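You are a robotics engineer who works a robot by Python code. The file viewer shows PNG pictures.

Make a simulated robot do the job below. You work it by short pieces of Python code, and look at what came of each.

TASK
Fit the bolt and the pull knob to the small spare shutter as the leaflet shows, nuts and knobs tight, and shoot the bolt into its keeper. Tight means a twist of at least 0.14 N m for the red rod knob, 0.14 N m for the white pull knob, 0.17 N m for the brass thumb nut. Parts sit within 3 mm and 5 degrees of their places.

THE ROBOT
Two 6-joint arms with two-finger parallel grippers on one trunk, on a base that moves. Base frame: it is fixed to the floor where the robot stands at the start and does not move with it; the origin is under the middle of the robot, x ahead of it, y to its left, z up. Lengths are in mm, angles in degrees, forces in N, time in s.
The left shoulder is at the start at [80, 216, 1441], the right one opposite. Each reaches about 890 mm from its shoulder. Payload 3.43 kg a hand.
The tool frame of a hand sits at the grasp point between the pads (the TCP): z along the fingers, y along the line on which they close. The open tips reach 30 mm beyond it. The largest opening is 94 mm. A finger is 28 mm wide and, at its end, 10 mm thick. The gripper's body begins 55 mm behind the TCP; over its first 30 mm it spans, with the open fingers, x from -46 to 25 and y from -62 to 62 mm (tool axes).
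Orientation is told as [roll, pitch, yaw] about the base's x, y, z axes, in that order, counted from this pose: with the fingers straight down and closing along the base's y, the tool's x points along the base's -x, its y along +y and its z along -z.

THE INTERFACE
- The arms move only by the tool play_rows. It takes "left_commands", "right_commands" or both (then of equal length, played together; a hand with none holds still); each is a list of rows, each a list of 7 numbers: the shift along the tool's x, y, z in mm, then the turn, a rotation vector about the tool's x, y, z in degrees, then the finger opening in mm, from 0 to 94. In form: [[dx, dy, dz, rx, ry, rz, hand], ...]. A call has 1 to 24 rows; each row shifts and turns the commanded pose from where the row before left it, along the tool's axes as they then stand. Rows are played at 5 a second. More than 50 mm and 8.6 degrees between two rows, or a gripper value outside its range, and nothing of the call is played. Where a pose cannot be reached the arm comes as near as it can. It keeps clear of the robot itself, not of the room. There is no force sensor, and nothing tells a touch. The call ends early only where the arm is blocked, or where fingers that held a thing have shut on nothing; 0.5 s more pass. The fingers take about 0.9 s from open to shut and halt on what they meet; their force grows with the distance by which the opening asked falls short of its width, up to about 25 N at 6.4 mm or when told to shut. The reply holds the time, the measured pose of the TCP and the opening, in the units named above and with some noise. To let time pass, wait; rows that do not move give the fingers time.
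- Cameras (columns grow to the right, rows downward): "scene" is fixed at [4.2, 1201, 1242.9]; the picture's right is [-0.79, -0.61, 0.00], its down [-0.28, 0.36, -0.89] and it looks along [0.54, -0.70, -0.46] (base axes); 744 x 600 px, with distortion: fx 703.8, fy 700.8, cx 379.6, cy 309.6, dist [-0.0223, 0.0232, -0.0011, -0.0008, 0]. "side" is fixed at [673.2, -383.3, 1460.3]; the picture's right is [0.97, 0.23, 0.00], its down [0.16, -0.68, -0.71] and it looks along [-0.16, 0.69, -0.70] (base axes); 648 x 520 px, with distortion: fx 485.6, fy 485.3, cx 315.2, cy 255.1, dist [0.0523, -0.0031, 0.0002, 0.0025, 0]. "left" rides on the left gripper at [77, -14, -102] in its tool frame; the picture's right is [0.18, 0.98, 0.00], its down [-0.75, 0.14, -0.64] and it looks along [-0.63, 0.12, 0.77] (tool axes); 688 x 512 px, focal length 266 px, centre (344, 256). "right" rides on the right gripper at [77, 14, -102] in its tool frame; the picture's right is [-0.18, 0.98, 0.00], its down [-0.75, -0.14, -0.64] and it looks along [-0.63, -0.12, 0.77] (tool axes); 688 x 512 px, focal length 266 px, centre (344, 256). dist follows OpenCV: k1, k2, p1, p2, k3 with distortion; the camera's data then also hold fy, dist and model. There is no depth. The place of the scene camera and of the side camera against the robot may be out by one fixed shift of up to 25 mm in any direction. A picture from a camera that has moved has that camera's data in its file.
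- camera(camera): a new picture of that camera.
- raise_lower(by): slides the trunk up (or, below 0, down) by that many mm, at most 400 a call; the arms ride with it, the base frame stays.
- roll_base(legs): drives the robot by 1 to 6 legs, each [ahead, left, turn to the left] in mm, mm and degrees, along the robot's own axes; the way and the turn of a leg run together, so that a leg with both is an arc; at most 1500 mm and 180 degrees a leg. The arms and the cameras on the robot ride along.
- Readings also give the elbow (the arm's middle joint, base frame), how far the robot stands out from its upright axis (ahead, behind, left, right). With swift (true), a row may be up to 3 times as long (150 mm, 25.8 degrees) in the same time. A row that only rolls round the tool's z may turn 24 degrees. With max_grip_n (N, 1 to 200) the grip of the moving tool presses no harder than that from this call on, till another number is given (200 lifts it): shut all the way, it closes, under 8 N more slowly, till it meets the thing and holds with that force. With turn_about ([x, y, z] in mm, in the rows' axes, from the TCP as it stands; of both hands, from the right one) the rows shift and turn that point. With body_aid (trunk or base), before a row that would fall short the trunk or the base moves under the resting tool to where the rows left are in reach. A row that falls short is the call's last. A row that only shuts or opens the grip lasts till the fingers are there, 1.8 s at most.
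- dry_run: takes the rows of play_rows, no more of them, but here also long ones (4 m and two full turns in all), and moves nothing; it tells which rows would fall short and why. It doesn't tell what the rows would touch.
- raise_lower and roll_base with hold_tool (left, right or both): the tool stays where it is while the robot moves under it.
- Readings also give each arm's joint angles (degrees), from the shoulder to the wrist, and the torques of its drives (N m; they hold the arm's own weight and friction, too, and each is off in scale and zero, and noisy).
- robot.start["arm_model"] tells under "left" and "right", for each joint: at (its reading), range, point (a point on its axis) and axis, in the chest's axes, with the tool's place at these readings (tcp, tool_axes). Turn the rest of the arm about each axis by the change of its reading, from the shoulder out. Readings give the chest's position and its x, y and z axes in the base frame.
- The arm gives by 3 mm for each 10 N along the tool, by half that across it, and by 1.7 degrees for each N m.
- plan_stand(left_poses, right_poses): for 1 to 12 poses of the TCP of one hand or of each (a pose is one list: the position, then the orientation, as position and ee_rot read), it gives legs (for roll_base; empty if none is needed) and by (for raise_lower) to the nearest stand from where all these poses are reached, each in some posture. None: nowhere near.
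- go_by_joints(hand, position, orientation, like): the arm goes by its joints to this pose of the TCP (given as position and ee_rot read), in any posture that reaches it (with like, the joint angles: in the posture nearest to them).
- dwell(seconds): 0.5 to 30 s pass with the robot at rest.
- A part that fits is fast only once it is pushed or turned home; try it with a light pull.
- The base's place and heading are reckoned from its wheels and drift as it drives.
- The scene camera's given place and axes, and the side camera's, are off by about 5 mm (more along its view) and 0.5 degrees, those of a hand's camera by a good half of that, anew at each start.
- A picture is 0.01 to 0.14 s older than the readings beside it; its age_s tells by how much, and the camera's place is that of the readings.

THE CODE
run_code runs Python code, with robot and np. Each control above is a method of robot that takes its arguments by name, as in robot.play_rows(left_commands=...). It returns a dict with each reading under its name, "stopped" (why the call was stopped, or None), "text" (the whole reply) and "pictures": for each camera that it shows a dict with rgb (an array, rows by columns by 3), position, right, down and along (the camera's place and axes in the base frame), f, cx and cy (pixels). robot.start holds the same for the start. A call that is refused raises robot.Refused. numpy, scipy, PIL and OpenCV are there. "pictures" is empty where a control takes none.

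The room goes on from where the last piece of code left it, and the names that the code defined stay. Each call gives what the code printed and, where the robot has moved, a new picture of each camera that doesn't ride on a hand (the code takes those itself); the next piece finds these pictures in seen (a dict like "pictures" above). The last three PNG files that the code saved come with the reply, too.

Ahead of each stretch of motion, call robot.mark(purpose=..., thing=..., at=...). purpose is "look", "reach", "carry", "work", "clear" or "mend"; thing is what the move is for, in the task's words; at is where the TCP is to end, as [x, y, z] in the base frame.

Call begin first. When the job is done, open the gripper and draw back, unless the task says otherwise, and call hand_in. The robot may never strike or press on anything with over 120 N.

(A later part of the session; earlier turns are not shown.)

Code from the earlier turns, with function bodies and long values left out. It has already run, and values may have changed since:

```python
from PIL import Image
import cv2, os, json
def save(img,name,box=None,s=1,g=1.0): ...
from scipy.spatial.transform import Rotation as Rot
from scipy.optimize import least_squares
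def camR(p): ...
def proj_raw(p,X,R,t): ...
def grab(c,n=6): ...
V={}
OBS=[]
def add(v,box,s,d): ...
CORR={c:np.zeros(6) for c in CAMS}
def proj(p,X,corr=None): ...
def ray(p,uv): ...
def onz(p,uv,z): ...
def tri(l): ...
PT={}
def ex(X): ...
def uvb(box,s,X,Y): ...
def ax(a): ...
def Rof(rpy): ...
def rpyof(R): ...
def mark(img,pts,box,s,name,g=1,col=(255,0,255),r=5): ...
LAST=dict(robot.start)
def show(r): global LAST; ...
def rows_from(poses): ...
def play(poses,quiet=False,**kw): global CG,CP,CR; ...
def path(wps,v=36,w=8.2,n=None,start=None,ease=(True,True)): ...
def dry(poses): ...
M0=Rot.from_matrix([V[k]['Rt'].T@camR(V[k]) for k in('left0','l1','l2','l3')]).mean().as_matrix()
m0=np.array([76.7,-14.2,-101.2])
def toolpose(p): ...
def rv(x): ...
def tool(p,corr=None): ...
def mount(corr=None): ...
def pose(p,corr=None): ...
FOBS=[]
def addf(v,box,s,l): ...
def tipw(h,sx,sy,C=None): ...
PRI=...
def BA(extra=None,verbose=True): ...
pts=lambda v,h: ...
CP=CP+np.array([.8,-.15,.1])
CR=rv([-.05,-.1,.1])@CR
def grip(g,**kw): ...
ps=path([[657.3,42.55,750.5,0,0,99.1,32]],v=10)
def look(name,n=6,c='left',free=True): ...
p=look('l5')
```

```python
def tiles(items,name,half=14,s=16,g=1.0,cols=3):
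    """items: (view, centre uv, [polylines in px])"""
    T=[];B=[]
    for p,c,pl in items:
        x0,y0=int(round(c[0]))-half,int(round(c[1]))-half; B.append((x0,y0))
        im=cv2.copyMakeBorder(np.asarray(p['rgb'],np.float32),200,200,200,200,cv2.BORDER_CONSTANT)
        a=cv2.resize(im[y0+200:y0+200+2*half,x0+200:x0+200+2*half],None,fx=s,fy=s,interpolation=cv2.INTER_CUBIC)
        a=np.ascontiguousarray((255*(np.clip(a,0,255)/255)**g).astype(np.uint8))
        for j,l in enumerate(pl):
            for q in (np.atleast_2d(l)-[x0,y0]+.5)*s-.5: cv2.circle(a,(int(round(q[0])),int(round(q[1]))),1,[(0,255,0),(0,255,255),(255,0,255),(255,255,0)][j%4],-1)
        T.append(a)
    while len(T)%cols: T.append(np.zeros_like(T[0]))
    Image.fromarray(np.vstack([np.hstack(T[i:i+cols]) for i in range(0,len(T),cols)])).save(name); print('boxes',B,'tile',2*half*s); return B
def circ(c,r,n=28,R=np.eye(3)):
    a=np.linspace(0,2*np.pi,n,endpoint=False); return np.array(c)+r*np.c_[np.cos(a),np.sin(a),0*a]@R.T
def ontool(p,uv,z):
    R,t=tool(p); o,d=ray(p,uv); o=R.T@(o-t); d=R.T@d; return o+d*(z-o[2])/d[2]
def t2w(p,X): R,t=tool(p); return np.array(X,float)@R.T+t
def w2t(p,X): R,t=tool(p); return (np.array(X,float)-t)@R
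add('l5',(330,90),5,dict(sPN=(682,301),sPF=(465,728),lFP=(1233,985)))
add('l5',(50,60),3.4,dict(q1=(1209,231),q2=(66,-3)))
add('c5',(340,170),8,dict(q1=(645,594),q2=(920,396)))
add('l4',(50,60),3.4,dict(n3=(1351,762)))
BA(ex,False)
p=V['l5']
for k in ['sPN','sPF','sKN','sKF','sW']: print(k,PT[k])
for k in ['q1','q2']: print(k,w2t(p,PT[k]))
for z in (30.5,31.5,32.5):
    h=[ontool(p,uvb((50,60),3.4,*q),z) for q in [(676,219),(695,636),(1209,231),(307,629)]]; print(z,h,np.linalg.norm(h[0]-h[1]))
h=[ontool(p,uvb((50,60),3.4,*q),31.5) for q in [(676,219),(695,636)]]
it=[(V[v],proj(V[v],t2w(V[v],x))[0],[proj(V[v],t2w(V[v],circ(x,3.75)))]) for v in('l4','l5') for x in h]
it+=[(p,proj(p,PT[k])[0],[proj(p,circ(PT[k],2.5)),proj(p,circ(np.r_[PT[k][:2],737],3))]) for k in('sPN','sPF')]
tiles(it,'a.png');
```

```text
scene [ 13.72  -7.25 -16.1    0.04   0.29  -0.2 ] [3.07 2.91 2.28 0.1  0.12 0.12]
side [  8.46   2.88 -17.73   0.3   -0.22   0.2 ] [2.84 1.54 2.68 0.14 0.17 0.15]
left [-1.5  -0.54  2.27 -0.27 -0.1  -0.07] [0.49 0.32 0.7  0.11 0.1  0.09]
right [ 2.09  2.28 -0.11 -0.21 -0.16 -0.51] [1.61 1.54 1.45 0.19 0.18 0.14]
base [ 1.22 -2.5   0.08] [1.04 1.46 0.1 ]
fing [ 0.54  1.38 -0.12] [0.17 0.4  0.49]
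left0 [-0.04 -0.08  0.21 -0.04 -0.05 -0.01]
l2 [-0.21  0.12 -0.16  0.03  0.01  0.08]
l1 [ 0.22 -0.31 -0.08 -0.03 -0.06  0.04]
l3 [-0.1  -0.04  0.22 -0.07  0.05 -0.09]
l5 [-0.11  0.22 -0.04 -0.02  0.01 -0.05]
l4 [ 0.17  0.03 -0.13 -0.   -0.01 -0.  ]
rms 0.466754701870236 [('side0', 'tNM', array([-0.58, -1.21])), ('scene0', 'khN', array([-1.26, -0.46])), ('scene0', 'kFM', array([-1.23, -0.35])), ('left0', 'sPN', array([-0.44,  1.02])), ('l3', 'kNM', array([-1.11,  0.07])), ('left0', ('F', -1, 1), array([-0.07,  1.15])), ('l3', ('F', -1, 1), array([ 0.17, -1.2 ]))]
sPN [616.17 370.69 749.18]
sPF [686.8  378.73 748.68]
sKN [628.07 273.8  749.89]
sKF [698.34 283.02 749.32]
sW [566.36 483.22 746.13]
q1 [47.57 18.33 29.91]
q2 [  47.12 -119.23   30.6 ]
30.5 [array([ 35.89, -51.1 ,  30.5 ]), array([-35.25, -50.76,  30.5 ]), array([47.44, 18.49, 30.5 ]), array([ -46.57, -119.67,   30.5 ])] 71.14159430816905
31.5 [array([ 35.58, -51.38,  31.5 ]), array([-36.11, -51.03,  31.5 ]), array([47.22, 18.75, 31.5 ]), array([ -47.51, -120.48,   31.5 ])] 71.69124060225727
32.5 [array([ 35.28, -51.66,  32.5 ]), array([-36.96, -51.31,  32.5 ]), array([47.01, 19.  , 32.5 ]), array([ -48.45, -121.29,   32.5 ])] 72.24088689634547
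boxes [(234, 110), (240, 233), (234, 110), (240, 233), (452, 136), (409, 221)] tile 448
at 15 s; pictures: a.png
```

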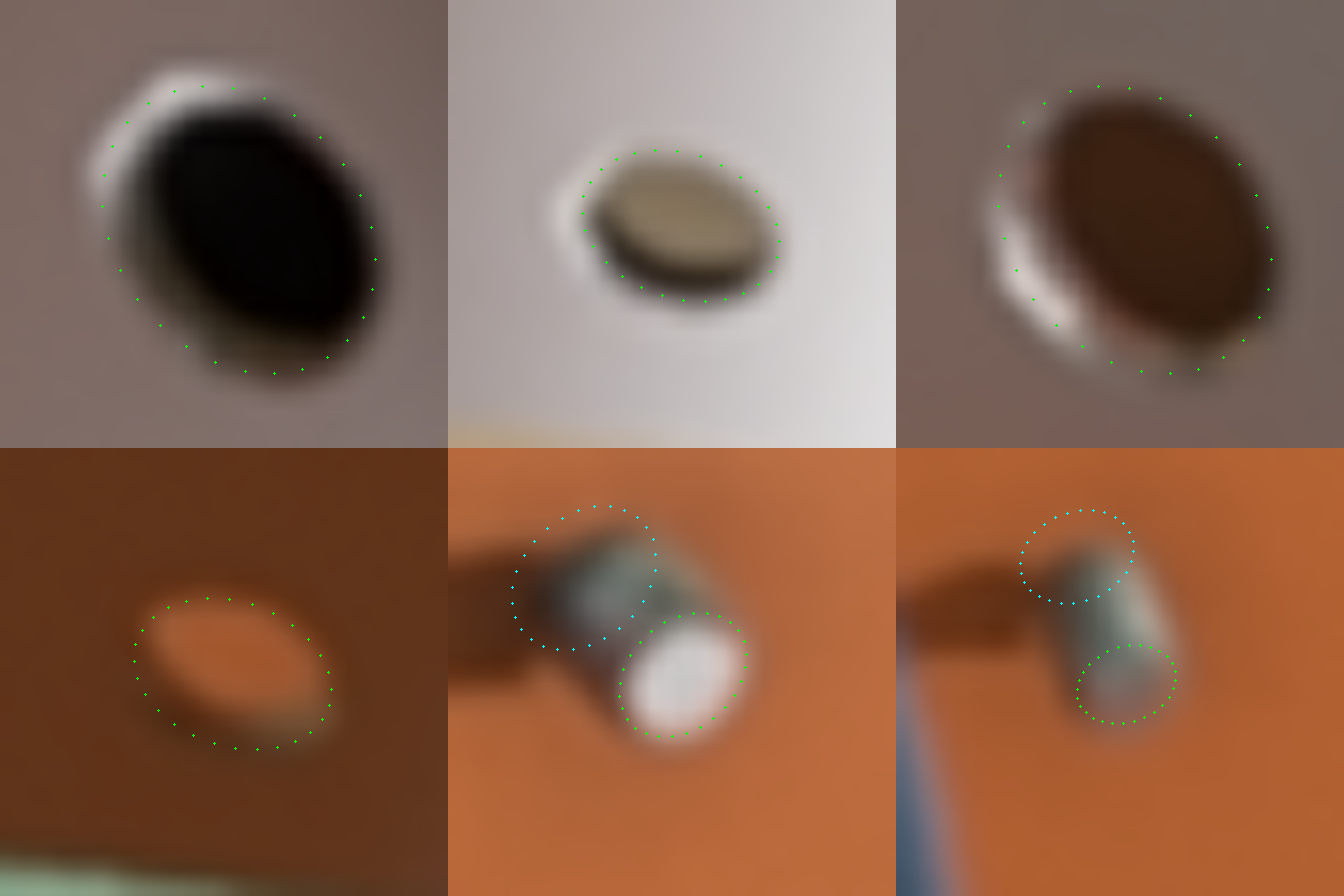

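```python
play(path([[647,412,806,0,0,6.9,0],[645.3,425.3,785,0,0,6.8,0]],v=25))
p=look('l6'); look('s6',c='side'); look('c6',c='scene')
h=[np.array([35.7,-51.3,31]),np.array([-35.7,-50.9,31])]
print([t2w(p,x) for x in h])
it=[(V[v],proj(V[v],t2w(p,x))[0],[proj(V[v],t2w(p,circ(x,3.9))),proj(V[v],circ(PT[k],2.7))]) for x,k in zip(h,('sPN','sPF')) for v in('l6','s6','c6')]
tiles(it,'a.png',g=.7); save(p['rgb'],'b.png',s=2)
```

```text
t 17.0 stop None pos [646.6, 425.8, 785.4] rot [0.2, -0.3, 6.7] gap 21.8 
   q [72.2, 14.0, 0.0, 81.4, 0.1, -95.0, -25.6] tq [0.68, 11.95, -0.23, 5.24, 0.14, 0.04, -0.05] chest [68.6, 76.1, 1341.1]
   meas-cmd [1.3 0.5 0.4] [ 0.23 -0.27 -0.1 ]
[array([616.61, 370.62, 753.76]), array([687.47, 379.38, 753.99])]
boxes [(234, 110), (356, 227), (380, 266), (240, 233), (391, 229), (342, 256)] tile 448
at 17 s; pictures: scene, side, a.png, b.png
```

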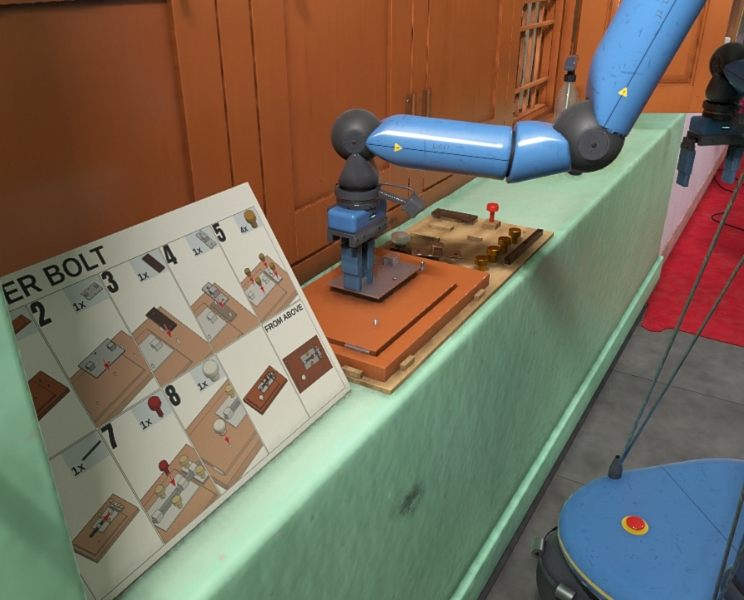

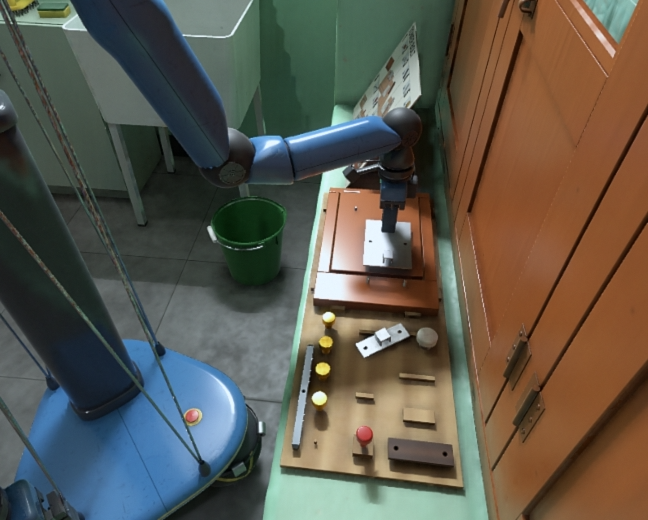

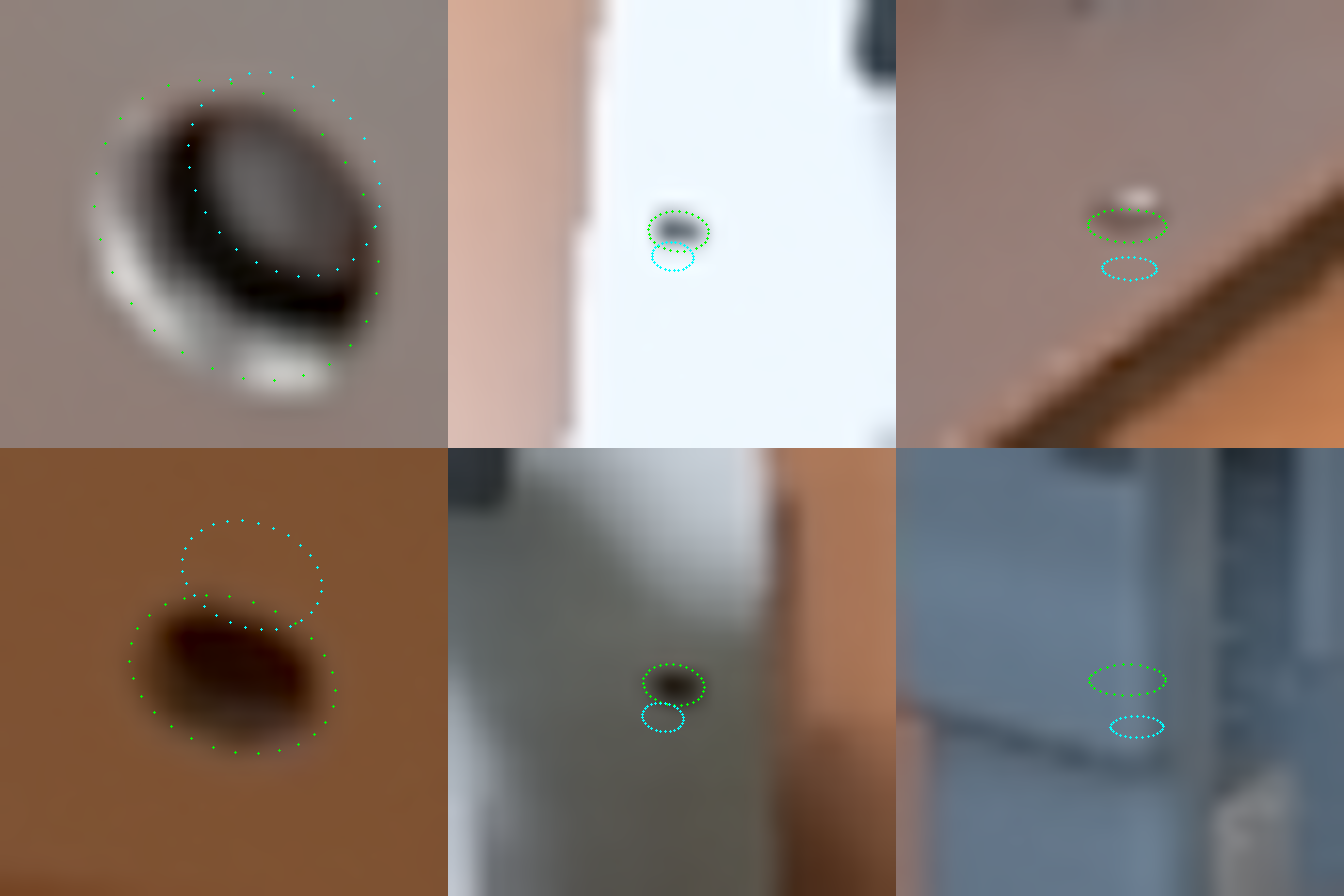

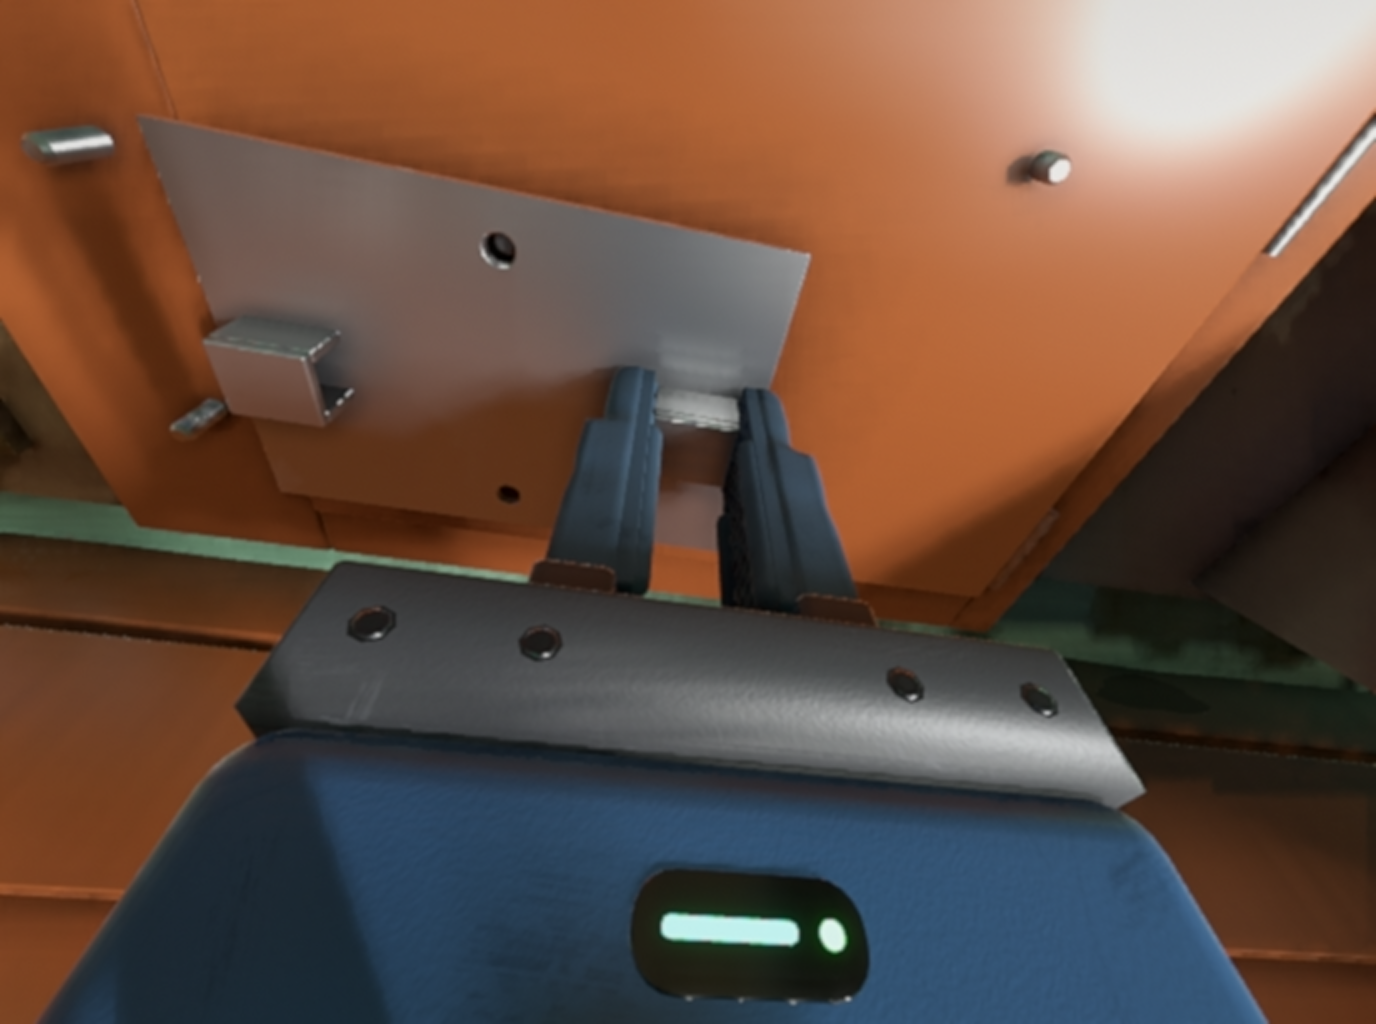

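```python
play(path([[645.05,425.2,770.3,0,0,6.8,0]],v=4))
p=look('l7',free=False); look('s7',c='side'); look('c7',c='scene')
it=[(V[v],proj(V[v],t2w(p,x))[0],[proj(V[v],t2w(p,circ(x,3.9))),proj(V[v],circ(PT[k],2.7))]) for x,k in zip(h,('sPN','sPF')) for v in('l7','s7','c7')]
tiles(it,'a.png',g=.7); save(p['rgb'],'b.png',s=2)
```

```text
t 18.3 stop None pos [644.8, 424.2, 771.4] rot [0.1, -0.3, 6.8] gap 21.8 
   q [72.2, 14.0, 0.0, 79.0, 0.1, -92.7, -25.5] tq [0.31, 10.39, -0.06, 4.57, 0.25, -0.05, -0.02] chest [68.4, 76.2, 1341.1]
   meas-cmd [-0.25 -1.    1.1 ] [ 0.13 -0.29  0.  ]
boxes [(234, 110), (355, 232), (381, 273), (240, 233), (389, 234), (343, 263)] tile 448
at 18 s; pictures: scene, side, a.png, b.png
```

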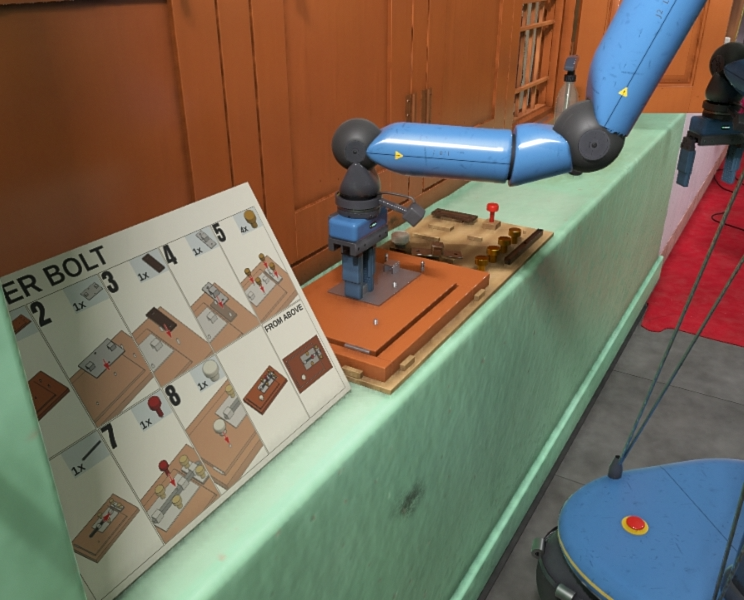

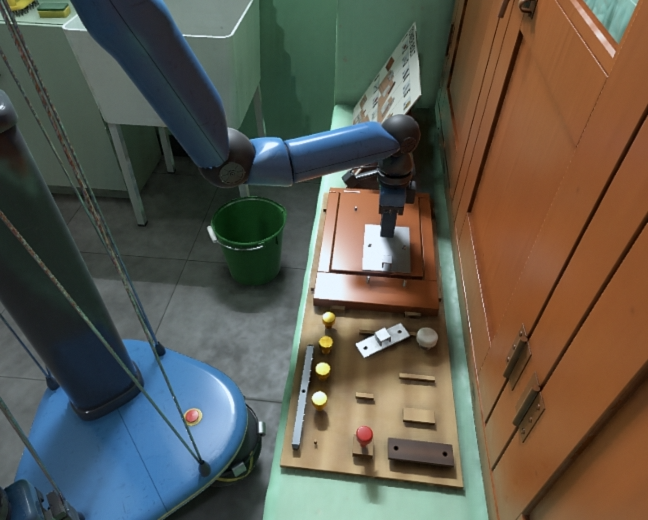

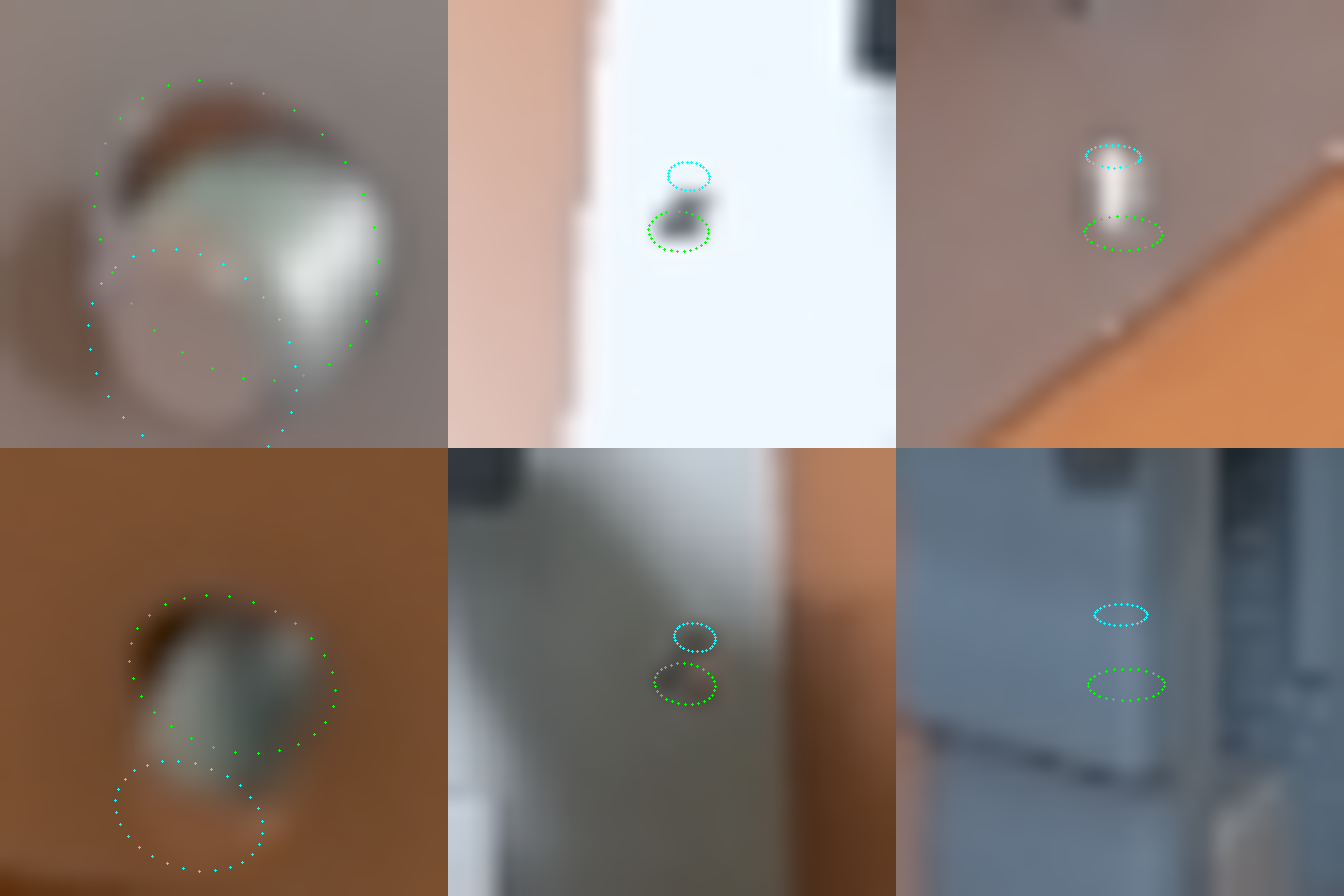

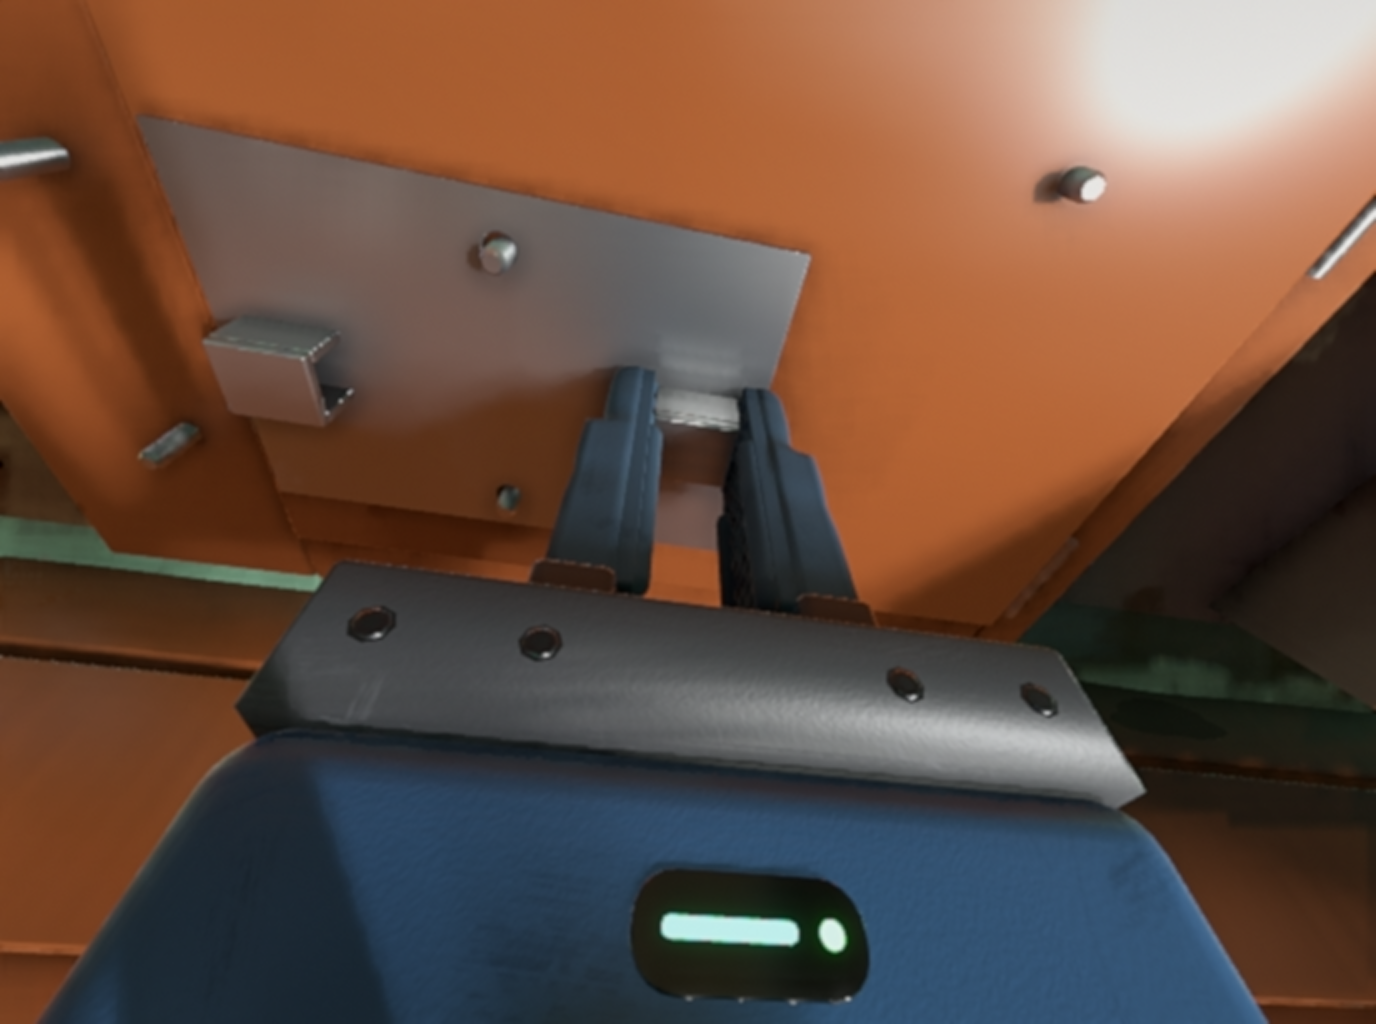

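```python
robot.mark(purpose='clear',thing='bolt plate',at=[645,425,800])
grip(34)
cc=(PT['chN']+PT['chF'])/2; print(cc)
robot.mark(purpose='reach',thing='brown packer',at=[cc[0],cc[1],746])
ps=path([[645.2,424,800,0,0,6.8,40],[656,380,822,0,0,6.8,46],[745,10,805,0,0,6.8,48],[cc[0],cc[1],772,0,0,6.8,48]],v=38); dry(ps+[(np.array([cc[0],cc[1],745]),ps[-1][1],48)])
play(ps)
p=look('l8'); look('s8',c='side'); look('c8',c='scene')
save(p['rgb'],'a.png',(200,80,500,300),5,.7)
it=[(V[v],proj(V[v],PT[k]-[0,0,6])[0],[proj(V[v],circ(PT[k],2.3)),proj(V[v],circ(np.r_[PT[k][:2],z],3))]) for v in('l6','l7') for k,z in(('sKN',731),('sKF',731),('sW',737))]
tiles(it,'b.png',half=26,s=9);
```

```text
t 19.1 stop None pos [644.9, 424.2, 771.1] rot [0.1, -0.2, 6.8] gap 33.8 
   q [72.2, 14.1, 0.0, 78.7, 0.1, -92.6, -25.5] tq [0.02, 9.38, -0.26, 4.04, 0.11, 0.19, -0.01] chest [69.8, 75.6, 1340.7]
   meas-cmd [-0.15 -1.    0.8 ] [ 0.12 -0.19  0.  ]
[755.34 -34.67 722.44]
18 every row is in reach
t 23.0 stop None pos [755.0, -36.0, 771.9] rot [0.3, -0.1, 6.7] gap 49.1 
   q [14.9, 32.3, 0.0, 50.5, -0.4, -82.9, 31.9] tq [0.48, 14.83, -0.17, 4.35, 0.06, 0.1, -0.01] chest [70.0, 75.7, 1340.7]
   meas-cmd [-0.34 -1.33 -0.1 ] [ 0.31 -0.06 -0.1 ]
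boxes [(-1, 47), (69, 186), (493, 56), (-28, 55), (55, 200), (510, 64)] tile 468
at 23 s; pictures: scene, side, a.png, b.png
```

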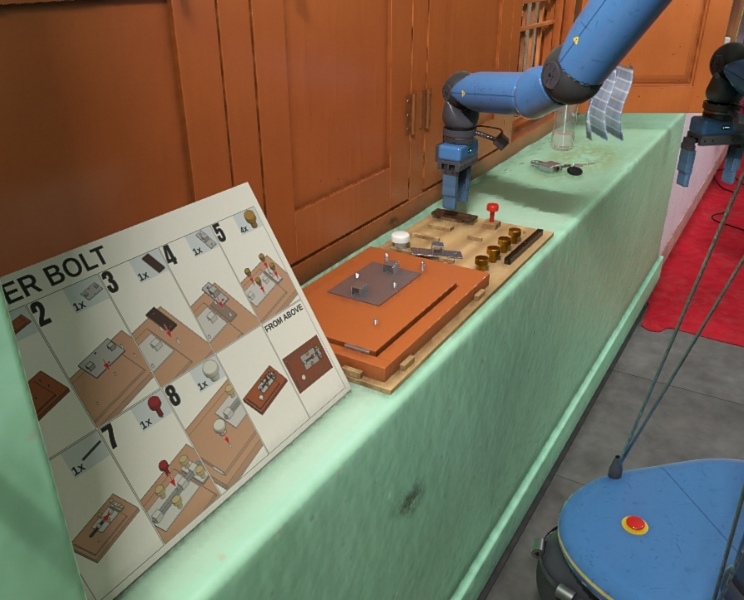

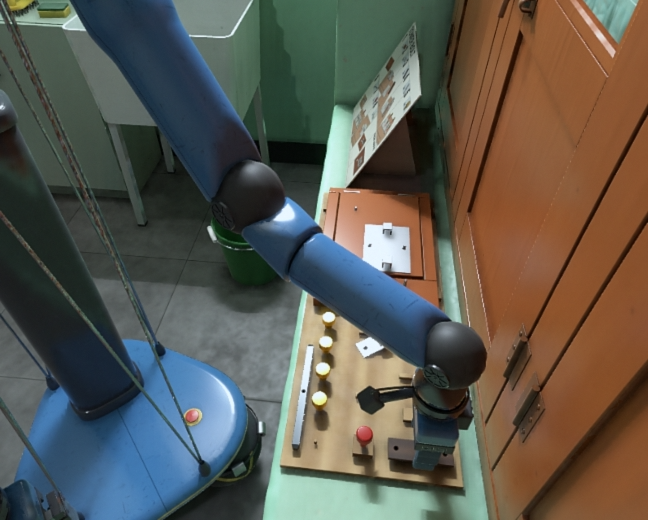

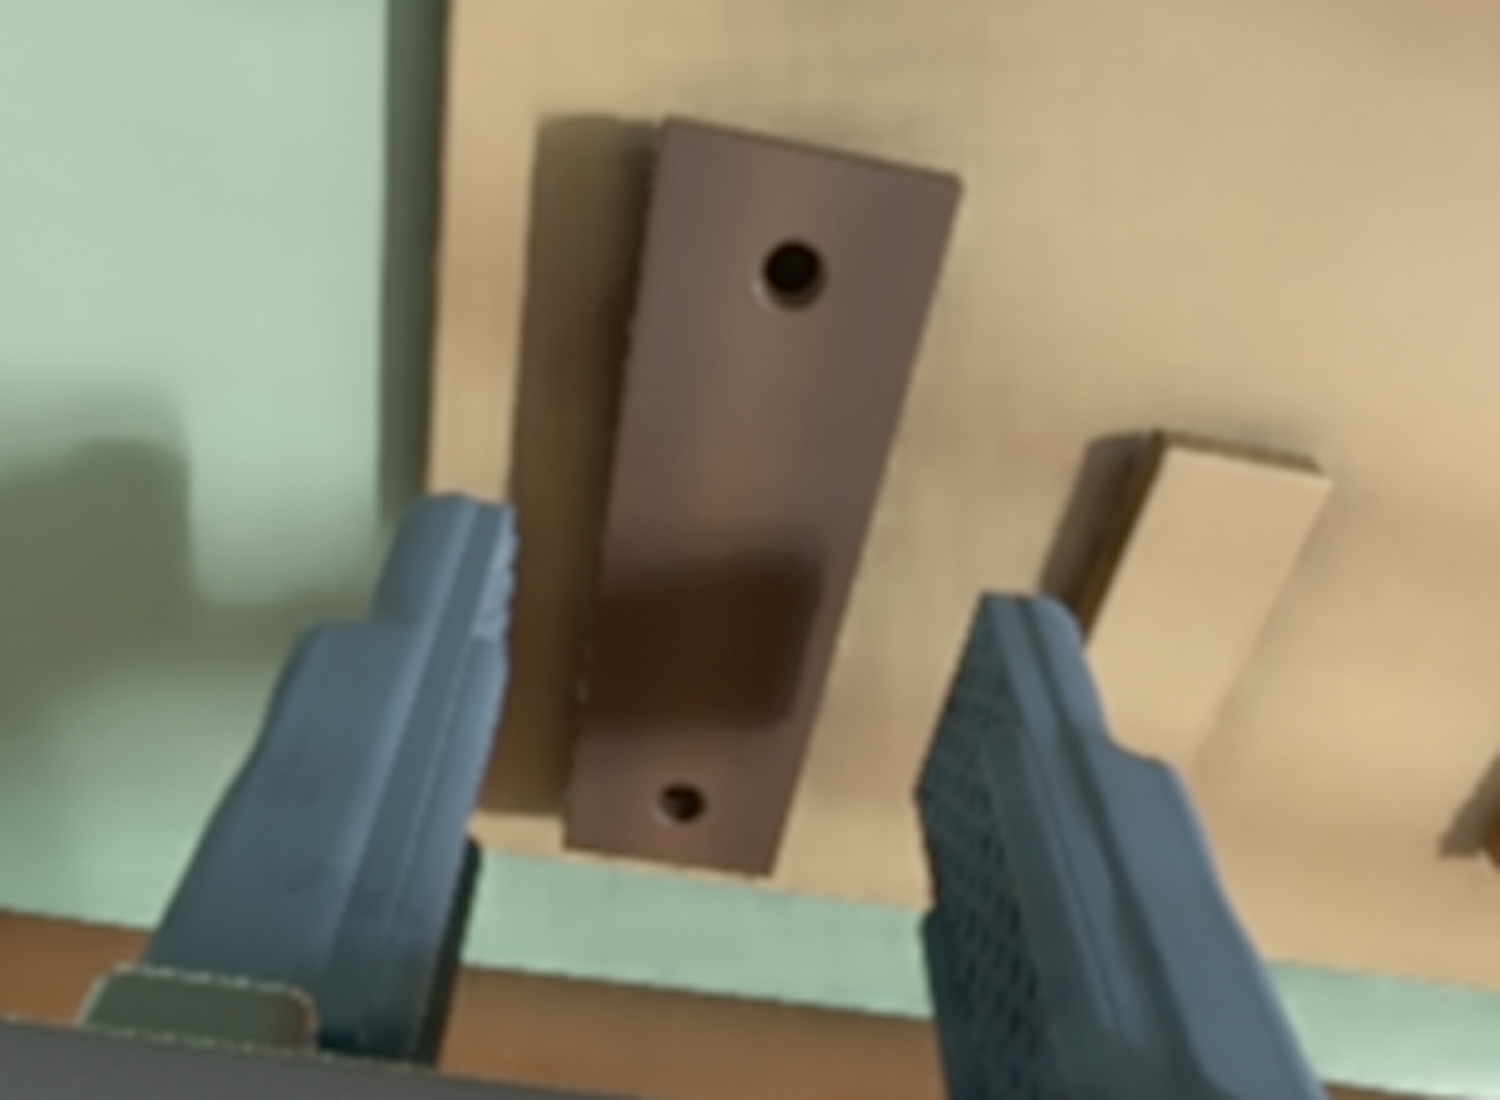

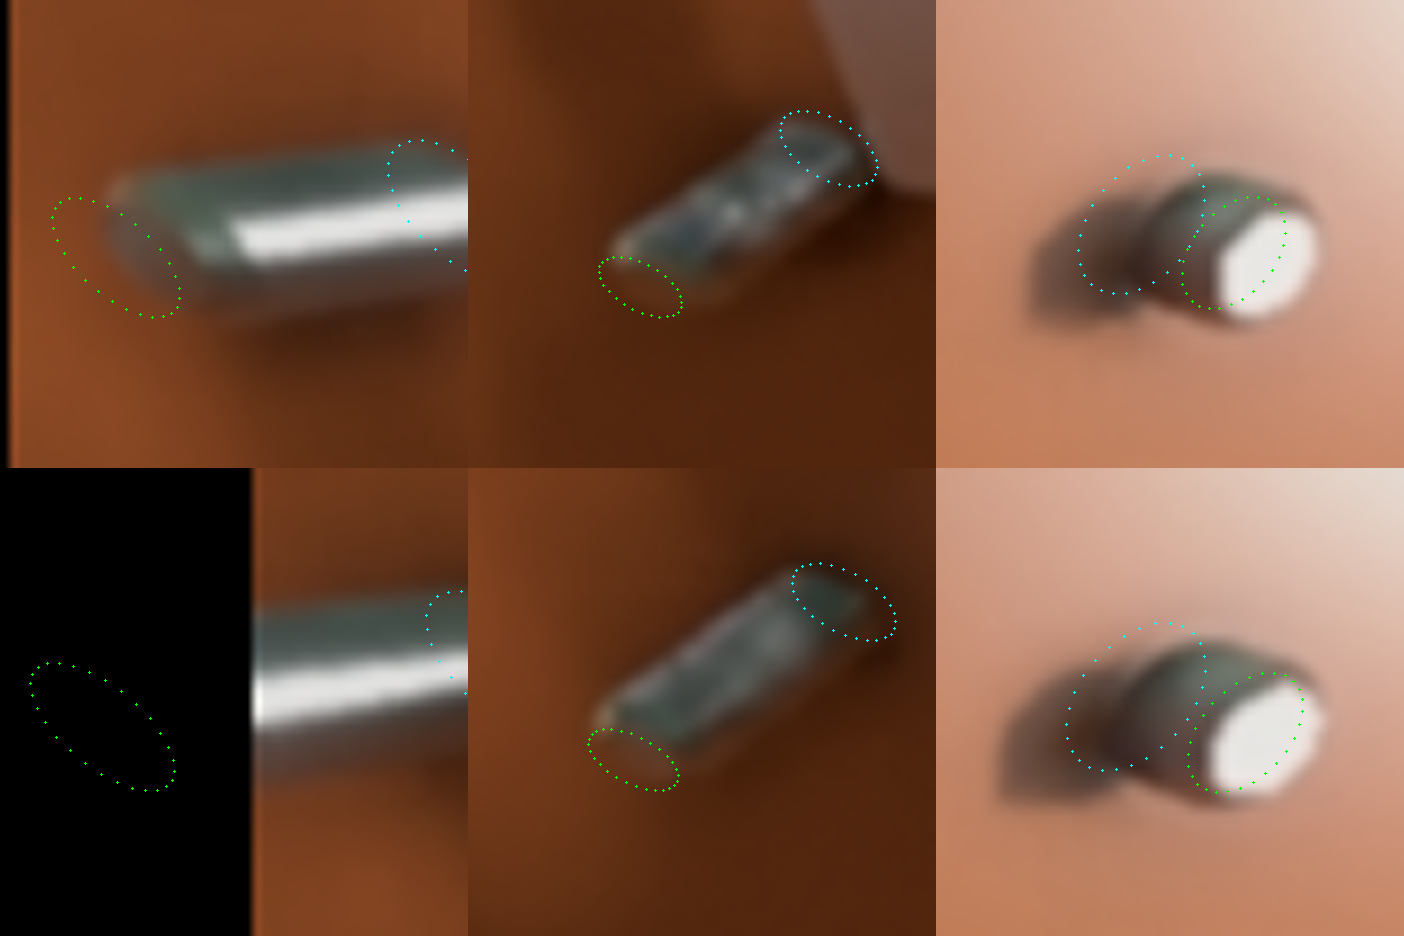

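```python
add('l6',(-1,47),9,dict(sKN=(165,252))); add('l6',(69,186),9,dict(sKF=(187,277))); add('l6',(493,56),9,dict(sW=(332,264)))
add('l7',(55,200),9,dict(sKF=(172,284))); add('l7',(510,64),9,dict(sW=(331,269)))
add('l7',(234,110),16,dict(sPN=(185,340))); add('l6',(234,110),16,dict(sPN=(290,175))); add('l7',(240,233),16,dict(sPF=(200,382)))
add('l6',(0,0),2,dict(fFM=(137,523),lFP=(980,597))); add('l7',(0,0),2,dict(fFM=(112,550),lFP=(990,626)))
add('l8',(200,80),5,dict(chN=(791,276),chF=(681,805),cNM=(664,126),cNP=(963,188),cFM=(564,848),cFP=(772,877)))
addf('l8',(200,80),5,[(1,-1,(515,505)),(1,1,(983,593)),(-1,1,(915,795))])
def ex(X):
    r=[]
    for g in (['fNM','fFM','fNP','bKN','bKF'],['lNM','lNP','lFM','lFP'],['n1','n2','n3','n4'],['tNM','tNP'],['sPN','sPF','sKN','sKF'],['chN','chF','cNM','cNP','cFM','cFP']):
        z=np.array([X[k][2] for k in g]); r+=list((z-z.mean())/0.15)
    a=X['sPF']-X['sPN']; b=X['sKF']-X['sKN']; c=X['sPN']-X['sKN']
    r+=list((a-b)[:2]/0.1)+[a@c/np.linalg.norm(c)/0.1,(np.linalg.norm(a)-np.linalg.norm(X['chN']-X['chF']))/.15,(np.linalg.norm(a)-np.linalg.norm(X['phM']-X['phP']))/.15]
    return r
import time; t0=time.time(); BA(ex); print(time.time()-t0)
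p=V['l8']
pl=lambda z:np.array([np.r_[PT[k][:2],z] for k in('cNM','cNP','cFP','cFM')])
zt=PT['chN'][2]
mark(V['side0']['rgb'],proj(V['side0'],np.r_[pl(zt),pl(zt-6)]),(375,420,465,480),14,'a.png',.6)
mark(V['c8']['rgb'],np.r_[proj(V['c8'],np.r_[pl(zt),pl(zt-6)]),pts('c8','l8')],(420,185,500,235),16,'b.png',.6);
```

```text
scene [ 13.7   -4.91 -17.57   0.12   0.35  -0.18] [2.29 1.78 2.06 0.08 0.09 0.1 ]
side [  9.6    1.79 -17.56   0.35  -0.29   0.27] [2.62 1.34 2.29 0.13 0.15 0.13]
left [-1.14 -0.43  2.2  -0.33 -0.14 -0.21] [0.38 0.25 0.66 0.09 0.08 0.06]
right [ 2.29  1.85  0.74 -0.24 -0.26 -0.65] [1.51 1.38 1.38 0.18 0.18 0.13]
base [ 0.22 -0.96 -0.01] [0.9 1.2 0.1]
fing [ 0.63  1.41 -0.08] [0.14 0.33 0.49]
left0 [-0.05 -0.05  0.16 -0.01 -0.01 -0.02]
l2 [-0.18  0.09 -0.23  0.03  0.    0.06]
l1 [ 0.26 -0.22 -0.18 -0.02 -0.06  0.02]
l3 [-0.28 -0.25  0.05 -0.11  0.07 -0.11]
l5 [-0.02  0.21  0.05 -0.03 -0.01 -0.03]
l4 [ 0.17 -0.06 -0.2  -0.   -0.01  0.  ]
l6 [-0.   -0.2   0.09 -0.06 -0.07  0.02]
l7 [ 0.    0.26  0.2  -0.01  0.    0.01]
l8 [ 0.03  0.17  0.07  0.01 -0.01  0.01]
bKF [699.14 281.83 730.98]; bKN [628.24 274.05 730.99]; cFM [803.94 -44.62 721.3 ]; cFP [800.42 -14.12 721.25]; cNM [710.77 -56.14 721.24]; cNP [706.91 -25.52 721.26]; chF [791.16 -30.95 721.38]; chN [720.13 -39.47 721.34]; fFM [766.99 239.46 730.83]; fNM [532.62 211.13 730.91]; fNP [489.47 563.99 730.93]; gFFM [770.22  51.91 733.43]; gFFP [765.78  68.27 736.52]; gFNM [748.96  47.62 735.15]; gFNP [744.82  64.18 738.35]; gNFM [669.59  34.87 734.76]; gNFP [665.79  52.21 736.28]; gNNM [648.69  32.17 733.75]; gNNP [646.3   47.41 721.87]; kFM [721.92 174.23 719.08]; kFP [702.41 198.81 718.7 ]; kNM [648.37 114.35 710.65]; kNP [628.36 138.86 710.79]; khF [702.53 178.49 719.79]; khN [646.82 133.58 712.39]; lFM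 [732.65 310.28 737.23]; lFP [700.02 568.61 737.22]; lNM [550.92 288.13 737.19]; lNP [519.21 545.06 737.21]; lkFM [687.31 152.96 735.84]; lkFP [674.79 170.34 729.51]; lkNM [672.48 140.79 730.04]; lkNP [660.36 160.66 715.98]; n1 [571.79 169.13 735.72]; n2 [578.69 114.04 735.7 ]; n3 [585.34  59.98 735.73]; n4 [591.71   5.46 735.68]; pFM [782.78  13.81 719.88]; pFP [768.25 108.29 718.67]; pNM [647.21  -7.98 718.48]; pNP [631.49  86.68 719.31]; peg [599.43 -53.37 715.89]; phM [713.31  14.75 719.7 ]; phP [701.59  85.38 719.67]; q1 [607.97 312.29 798.38]; q2 [628.21 175.14 797.13]; red [671.15 -44.79 757.05]; rh [561.34  20.2  720.94]; sKF [698.71 282.84 748.81]; sKN [627.8  274.19 748.84]; sPF [687.03 379.16 748.79]; sPN [616.05 370.5  748.86]; sW [565.92 484.58 746.06]; tNM [555.04 -98.55 706.71]; tNP [473.57 572.29 706.72]; white [748.83 169.22 737.47]
rms 0.4955258431441519 [('side0', 'tNM', array([-0.55, -0.99])), ('scene0', 'khN', array([-1.25, -0.5 ])), ('scene0', 'kFM', array([-1.2 , -0.31])), ('left0', 'sPN', array([-0.89,  1.01])), ('left0', 'sPF', array([-0.85,  0.56])), ('left0', 'sW', array([1.08, 0.55])), ('l3', 'kNM', array([-1.11, -0.01])), ('left0', ('F', -1, 1), array([-0.31,  1.52]))]
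5.91162371635437
at 23 s; pictures: a.png, b.png
```

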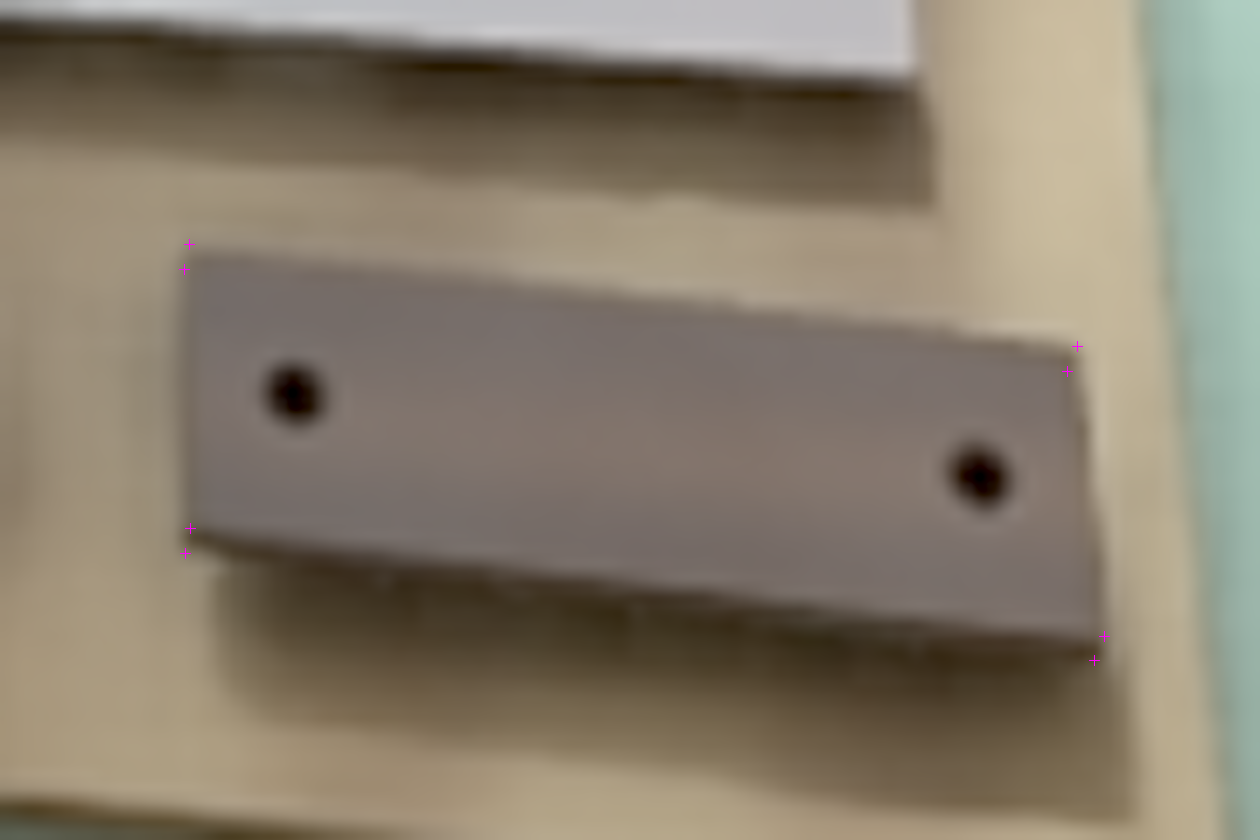

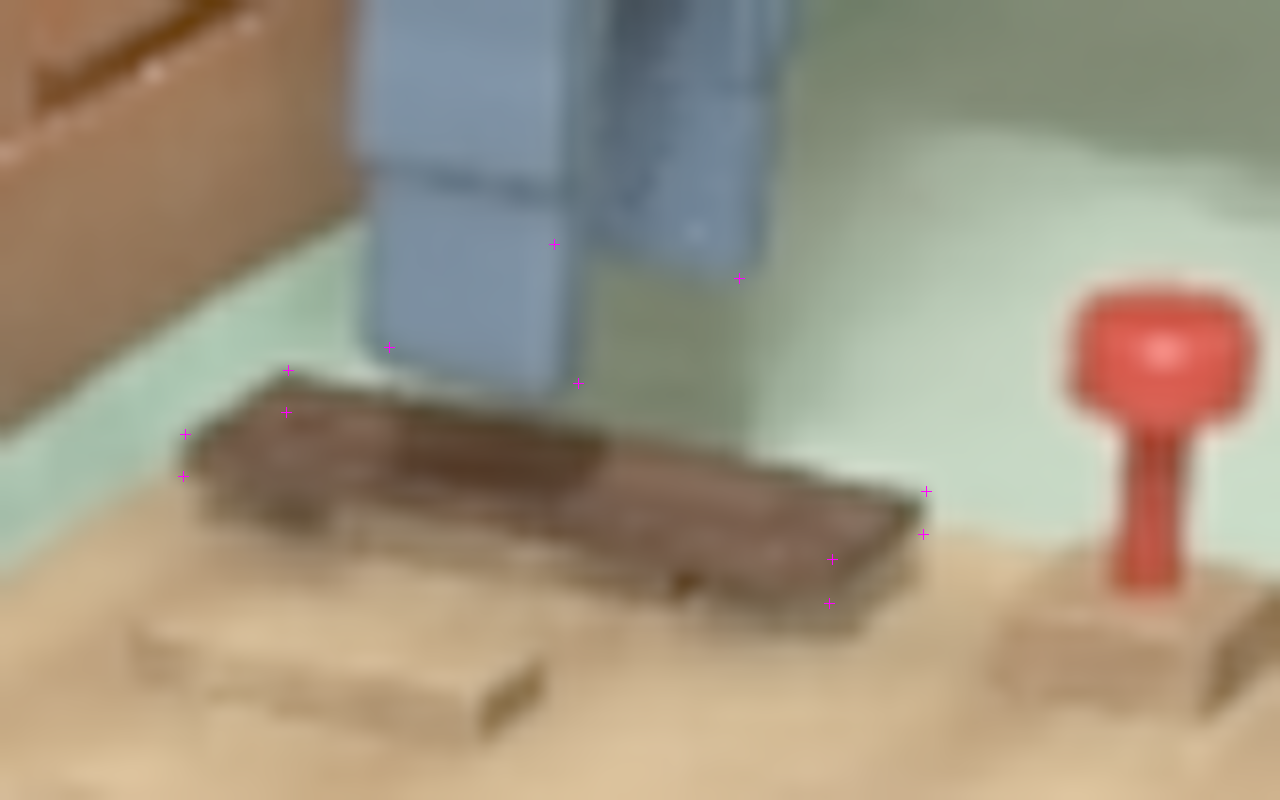

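```python
print(tool(V['l8'])[1])
d=(PT['chN']+PT['chF'])/2-tool(V['l8'])[1]
ps=path([[CP[0]+d[0],CP[1]+d[1],746.2,0,0,6.95,39]],v=8)
play(ps+[(ps[-1][0],ps[-1][1],0)])
p=look('l9'); look('c9',c='scene'); save(p['rgb'],'a.png',(200,80,500,300),5,.7); save(V['c9']['rgb'],'b.png',(420,185,500,235),14,.6)
```

```text
[755.11 -35.49 772.24]
t 24.7 stop None pos [756.5, -35.5, 747.5] rot [0.0, -0.3, 6.9] gap 31.2 
   q [15.0, 34.2, 0.0, 42.4, -0.2, -76.2, 31.8] tq [0.25, 13.99, -0.23, 4.56, 0.02, 0.0, 0.0] chest [70.2, 75.5, 1340.7]
   meas-cmd [ 0.62 -1.11  1.3 ] [ 0.04 -0.3  -0.05]
at 25 s; pictures: scene, side, a.png, b.png
```

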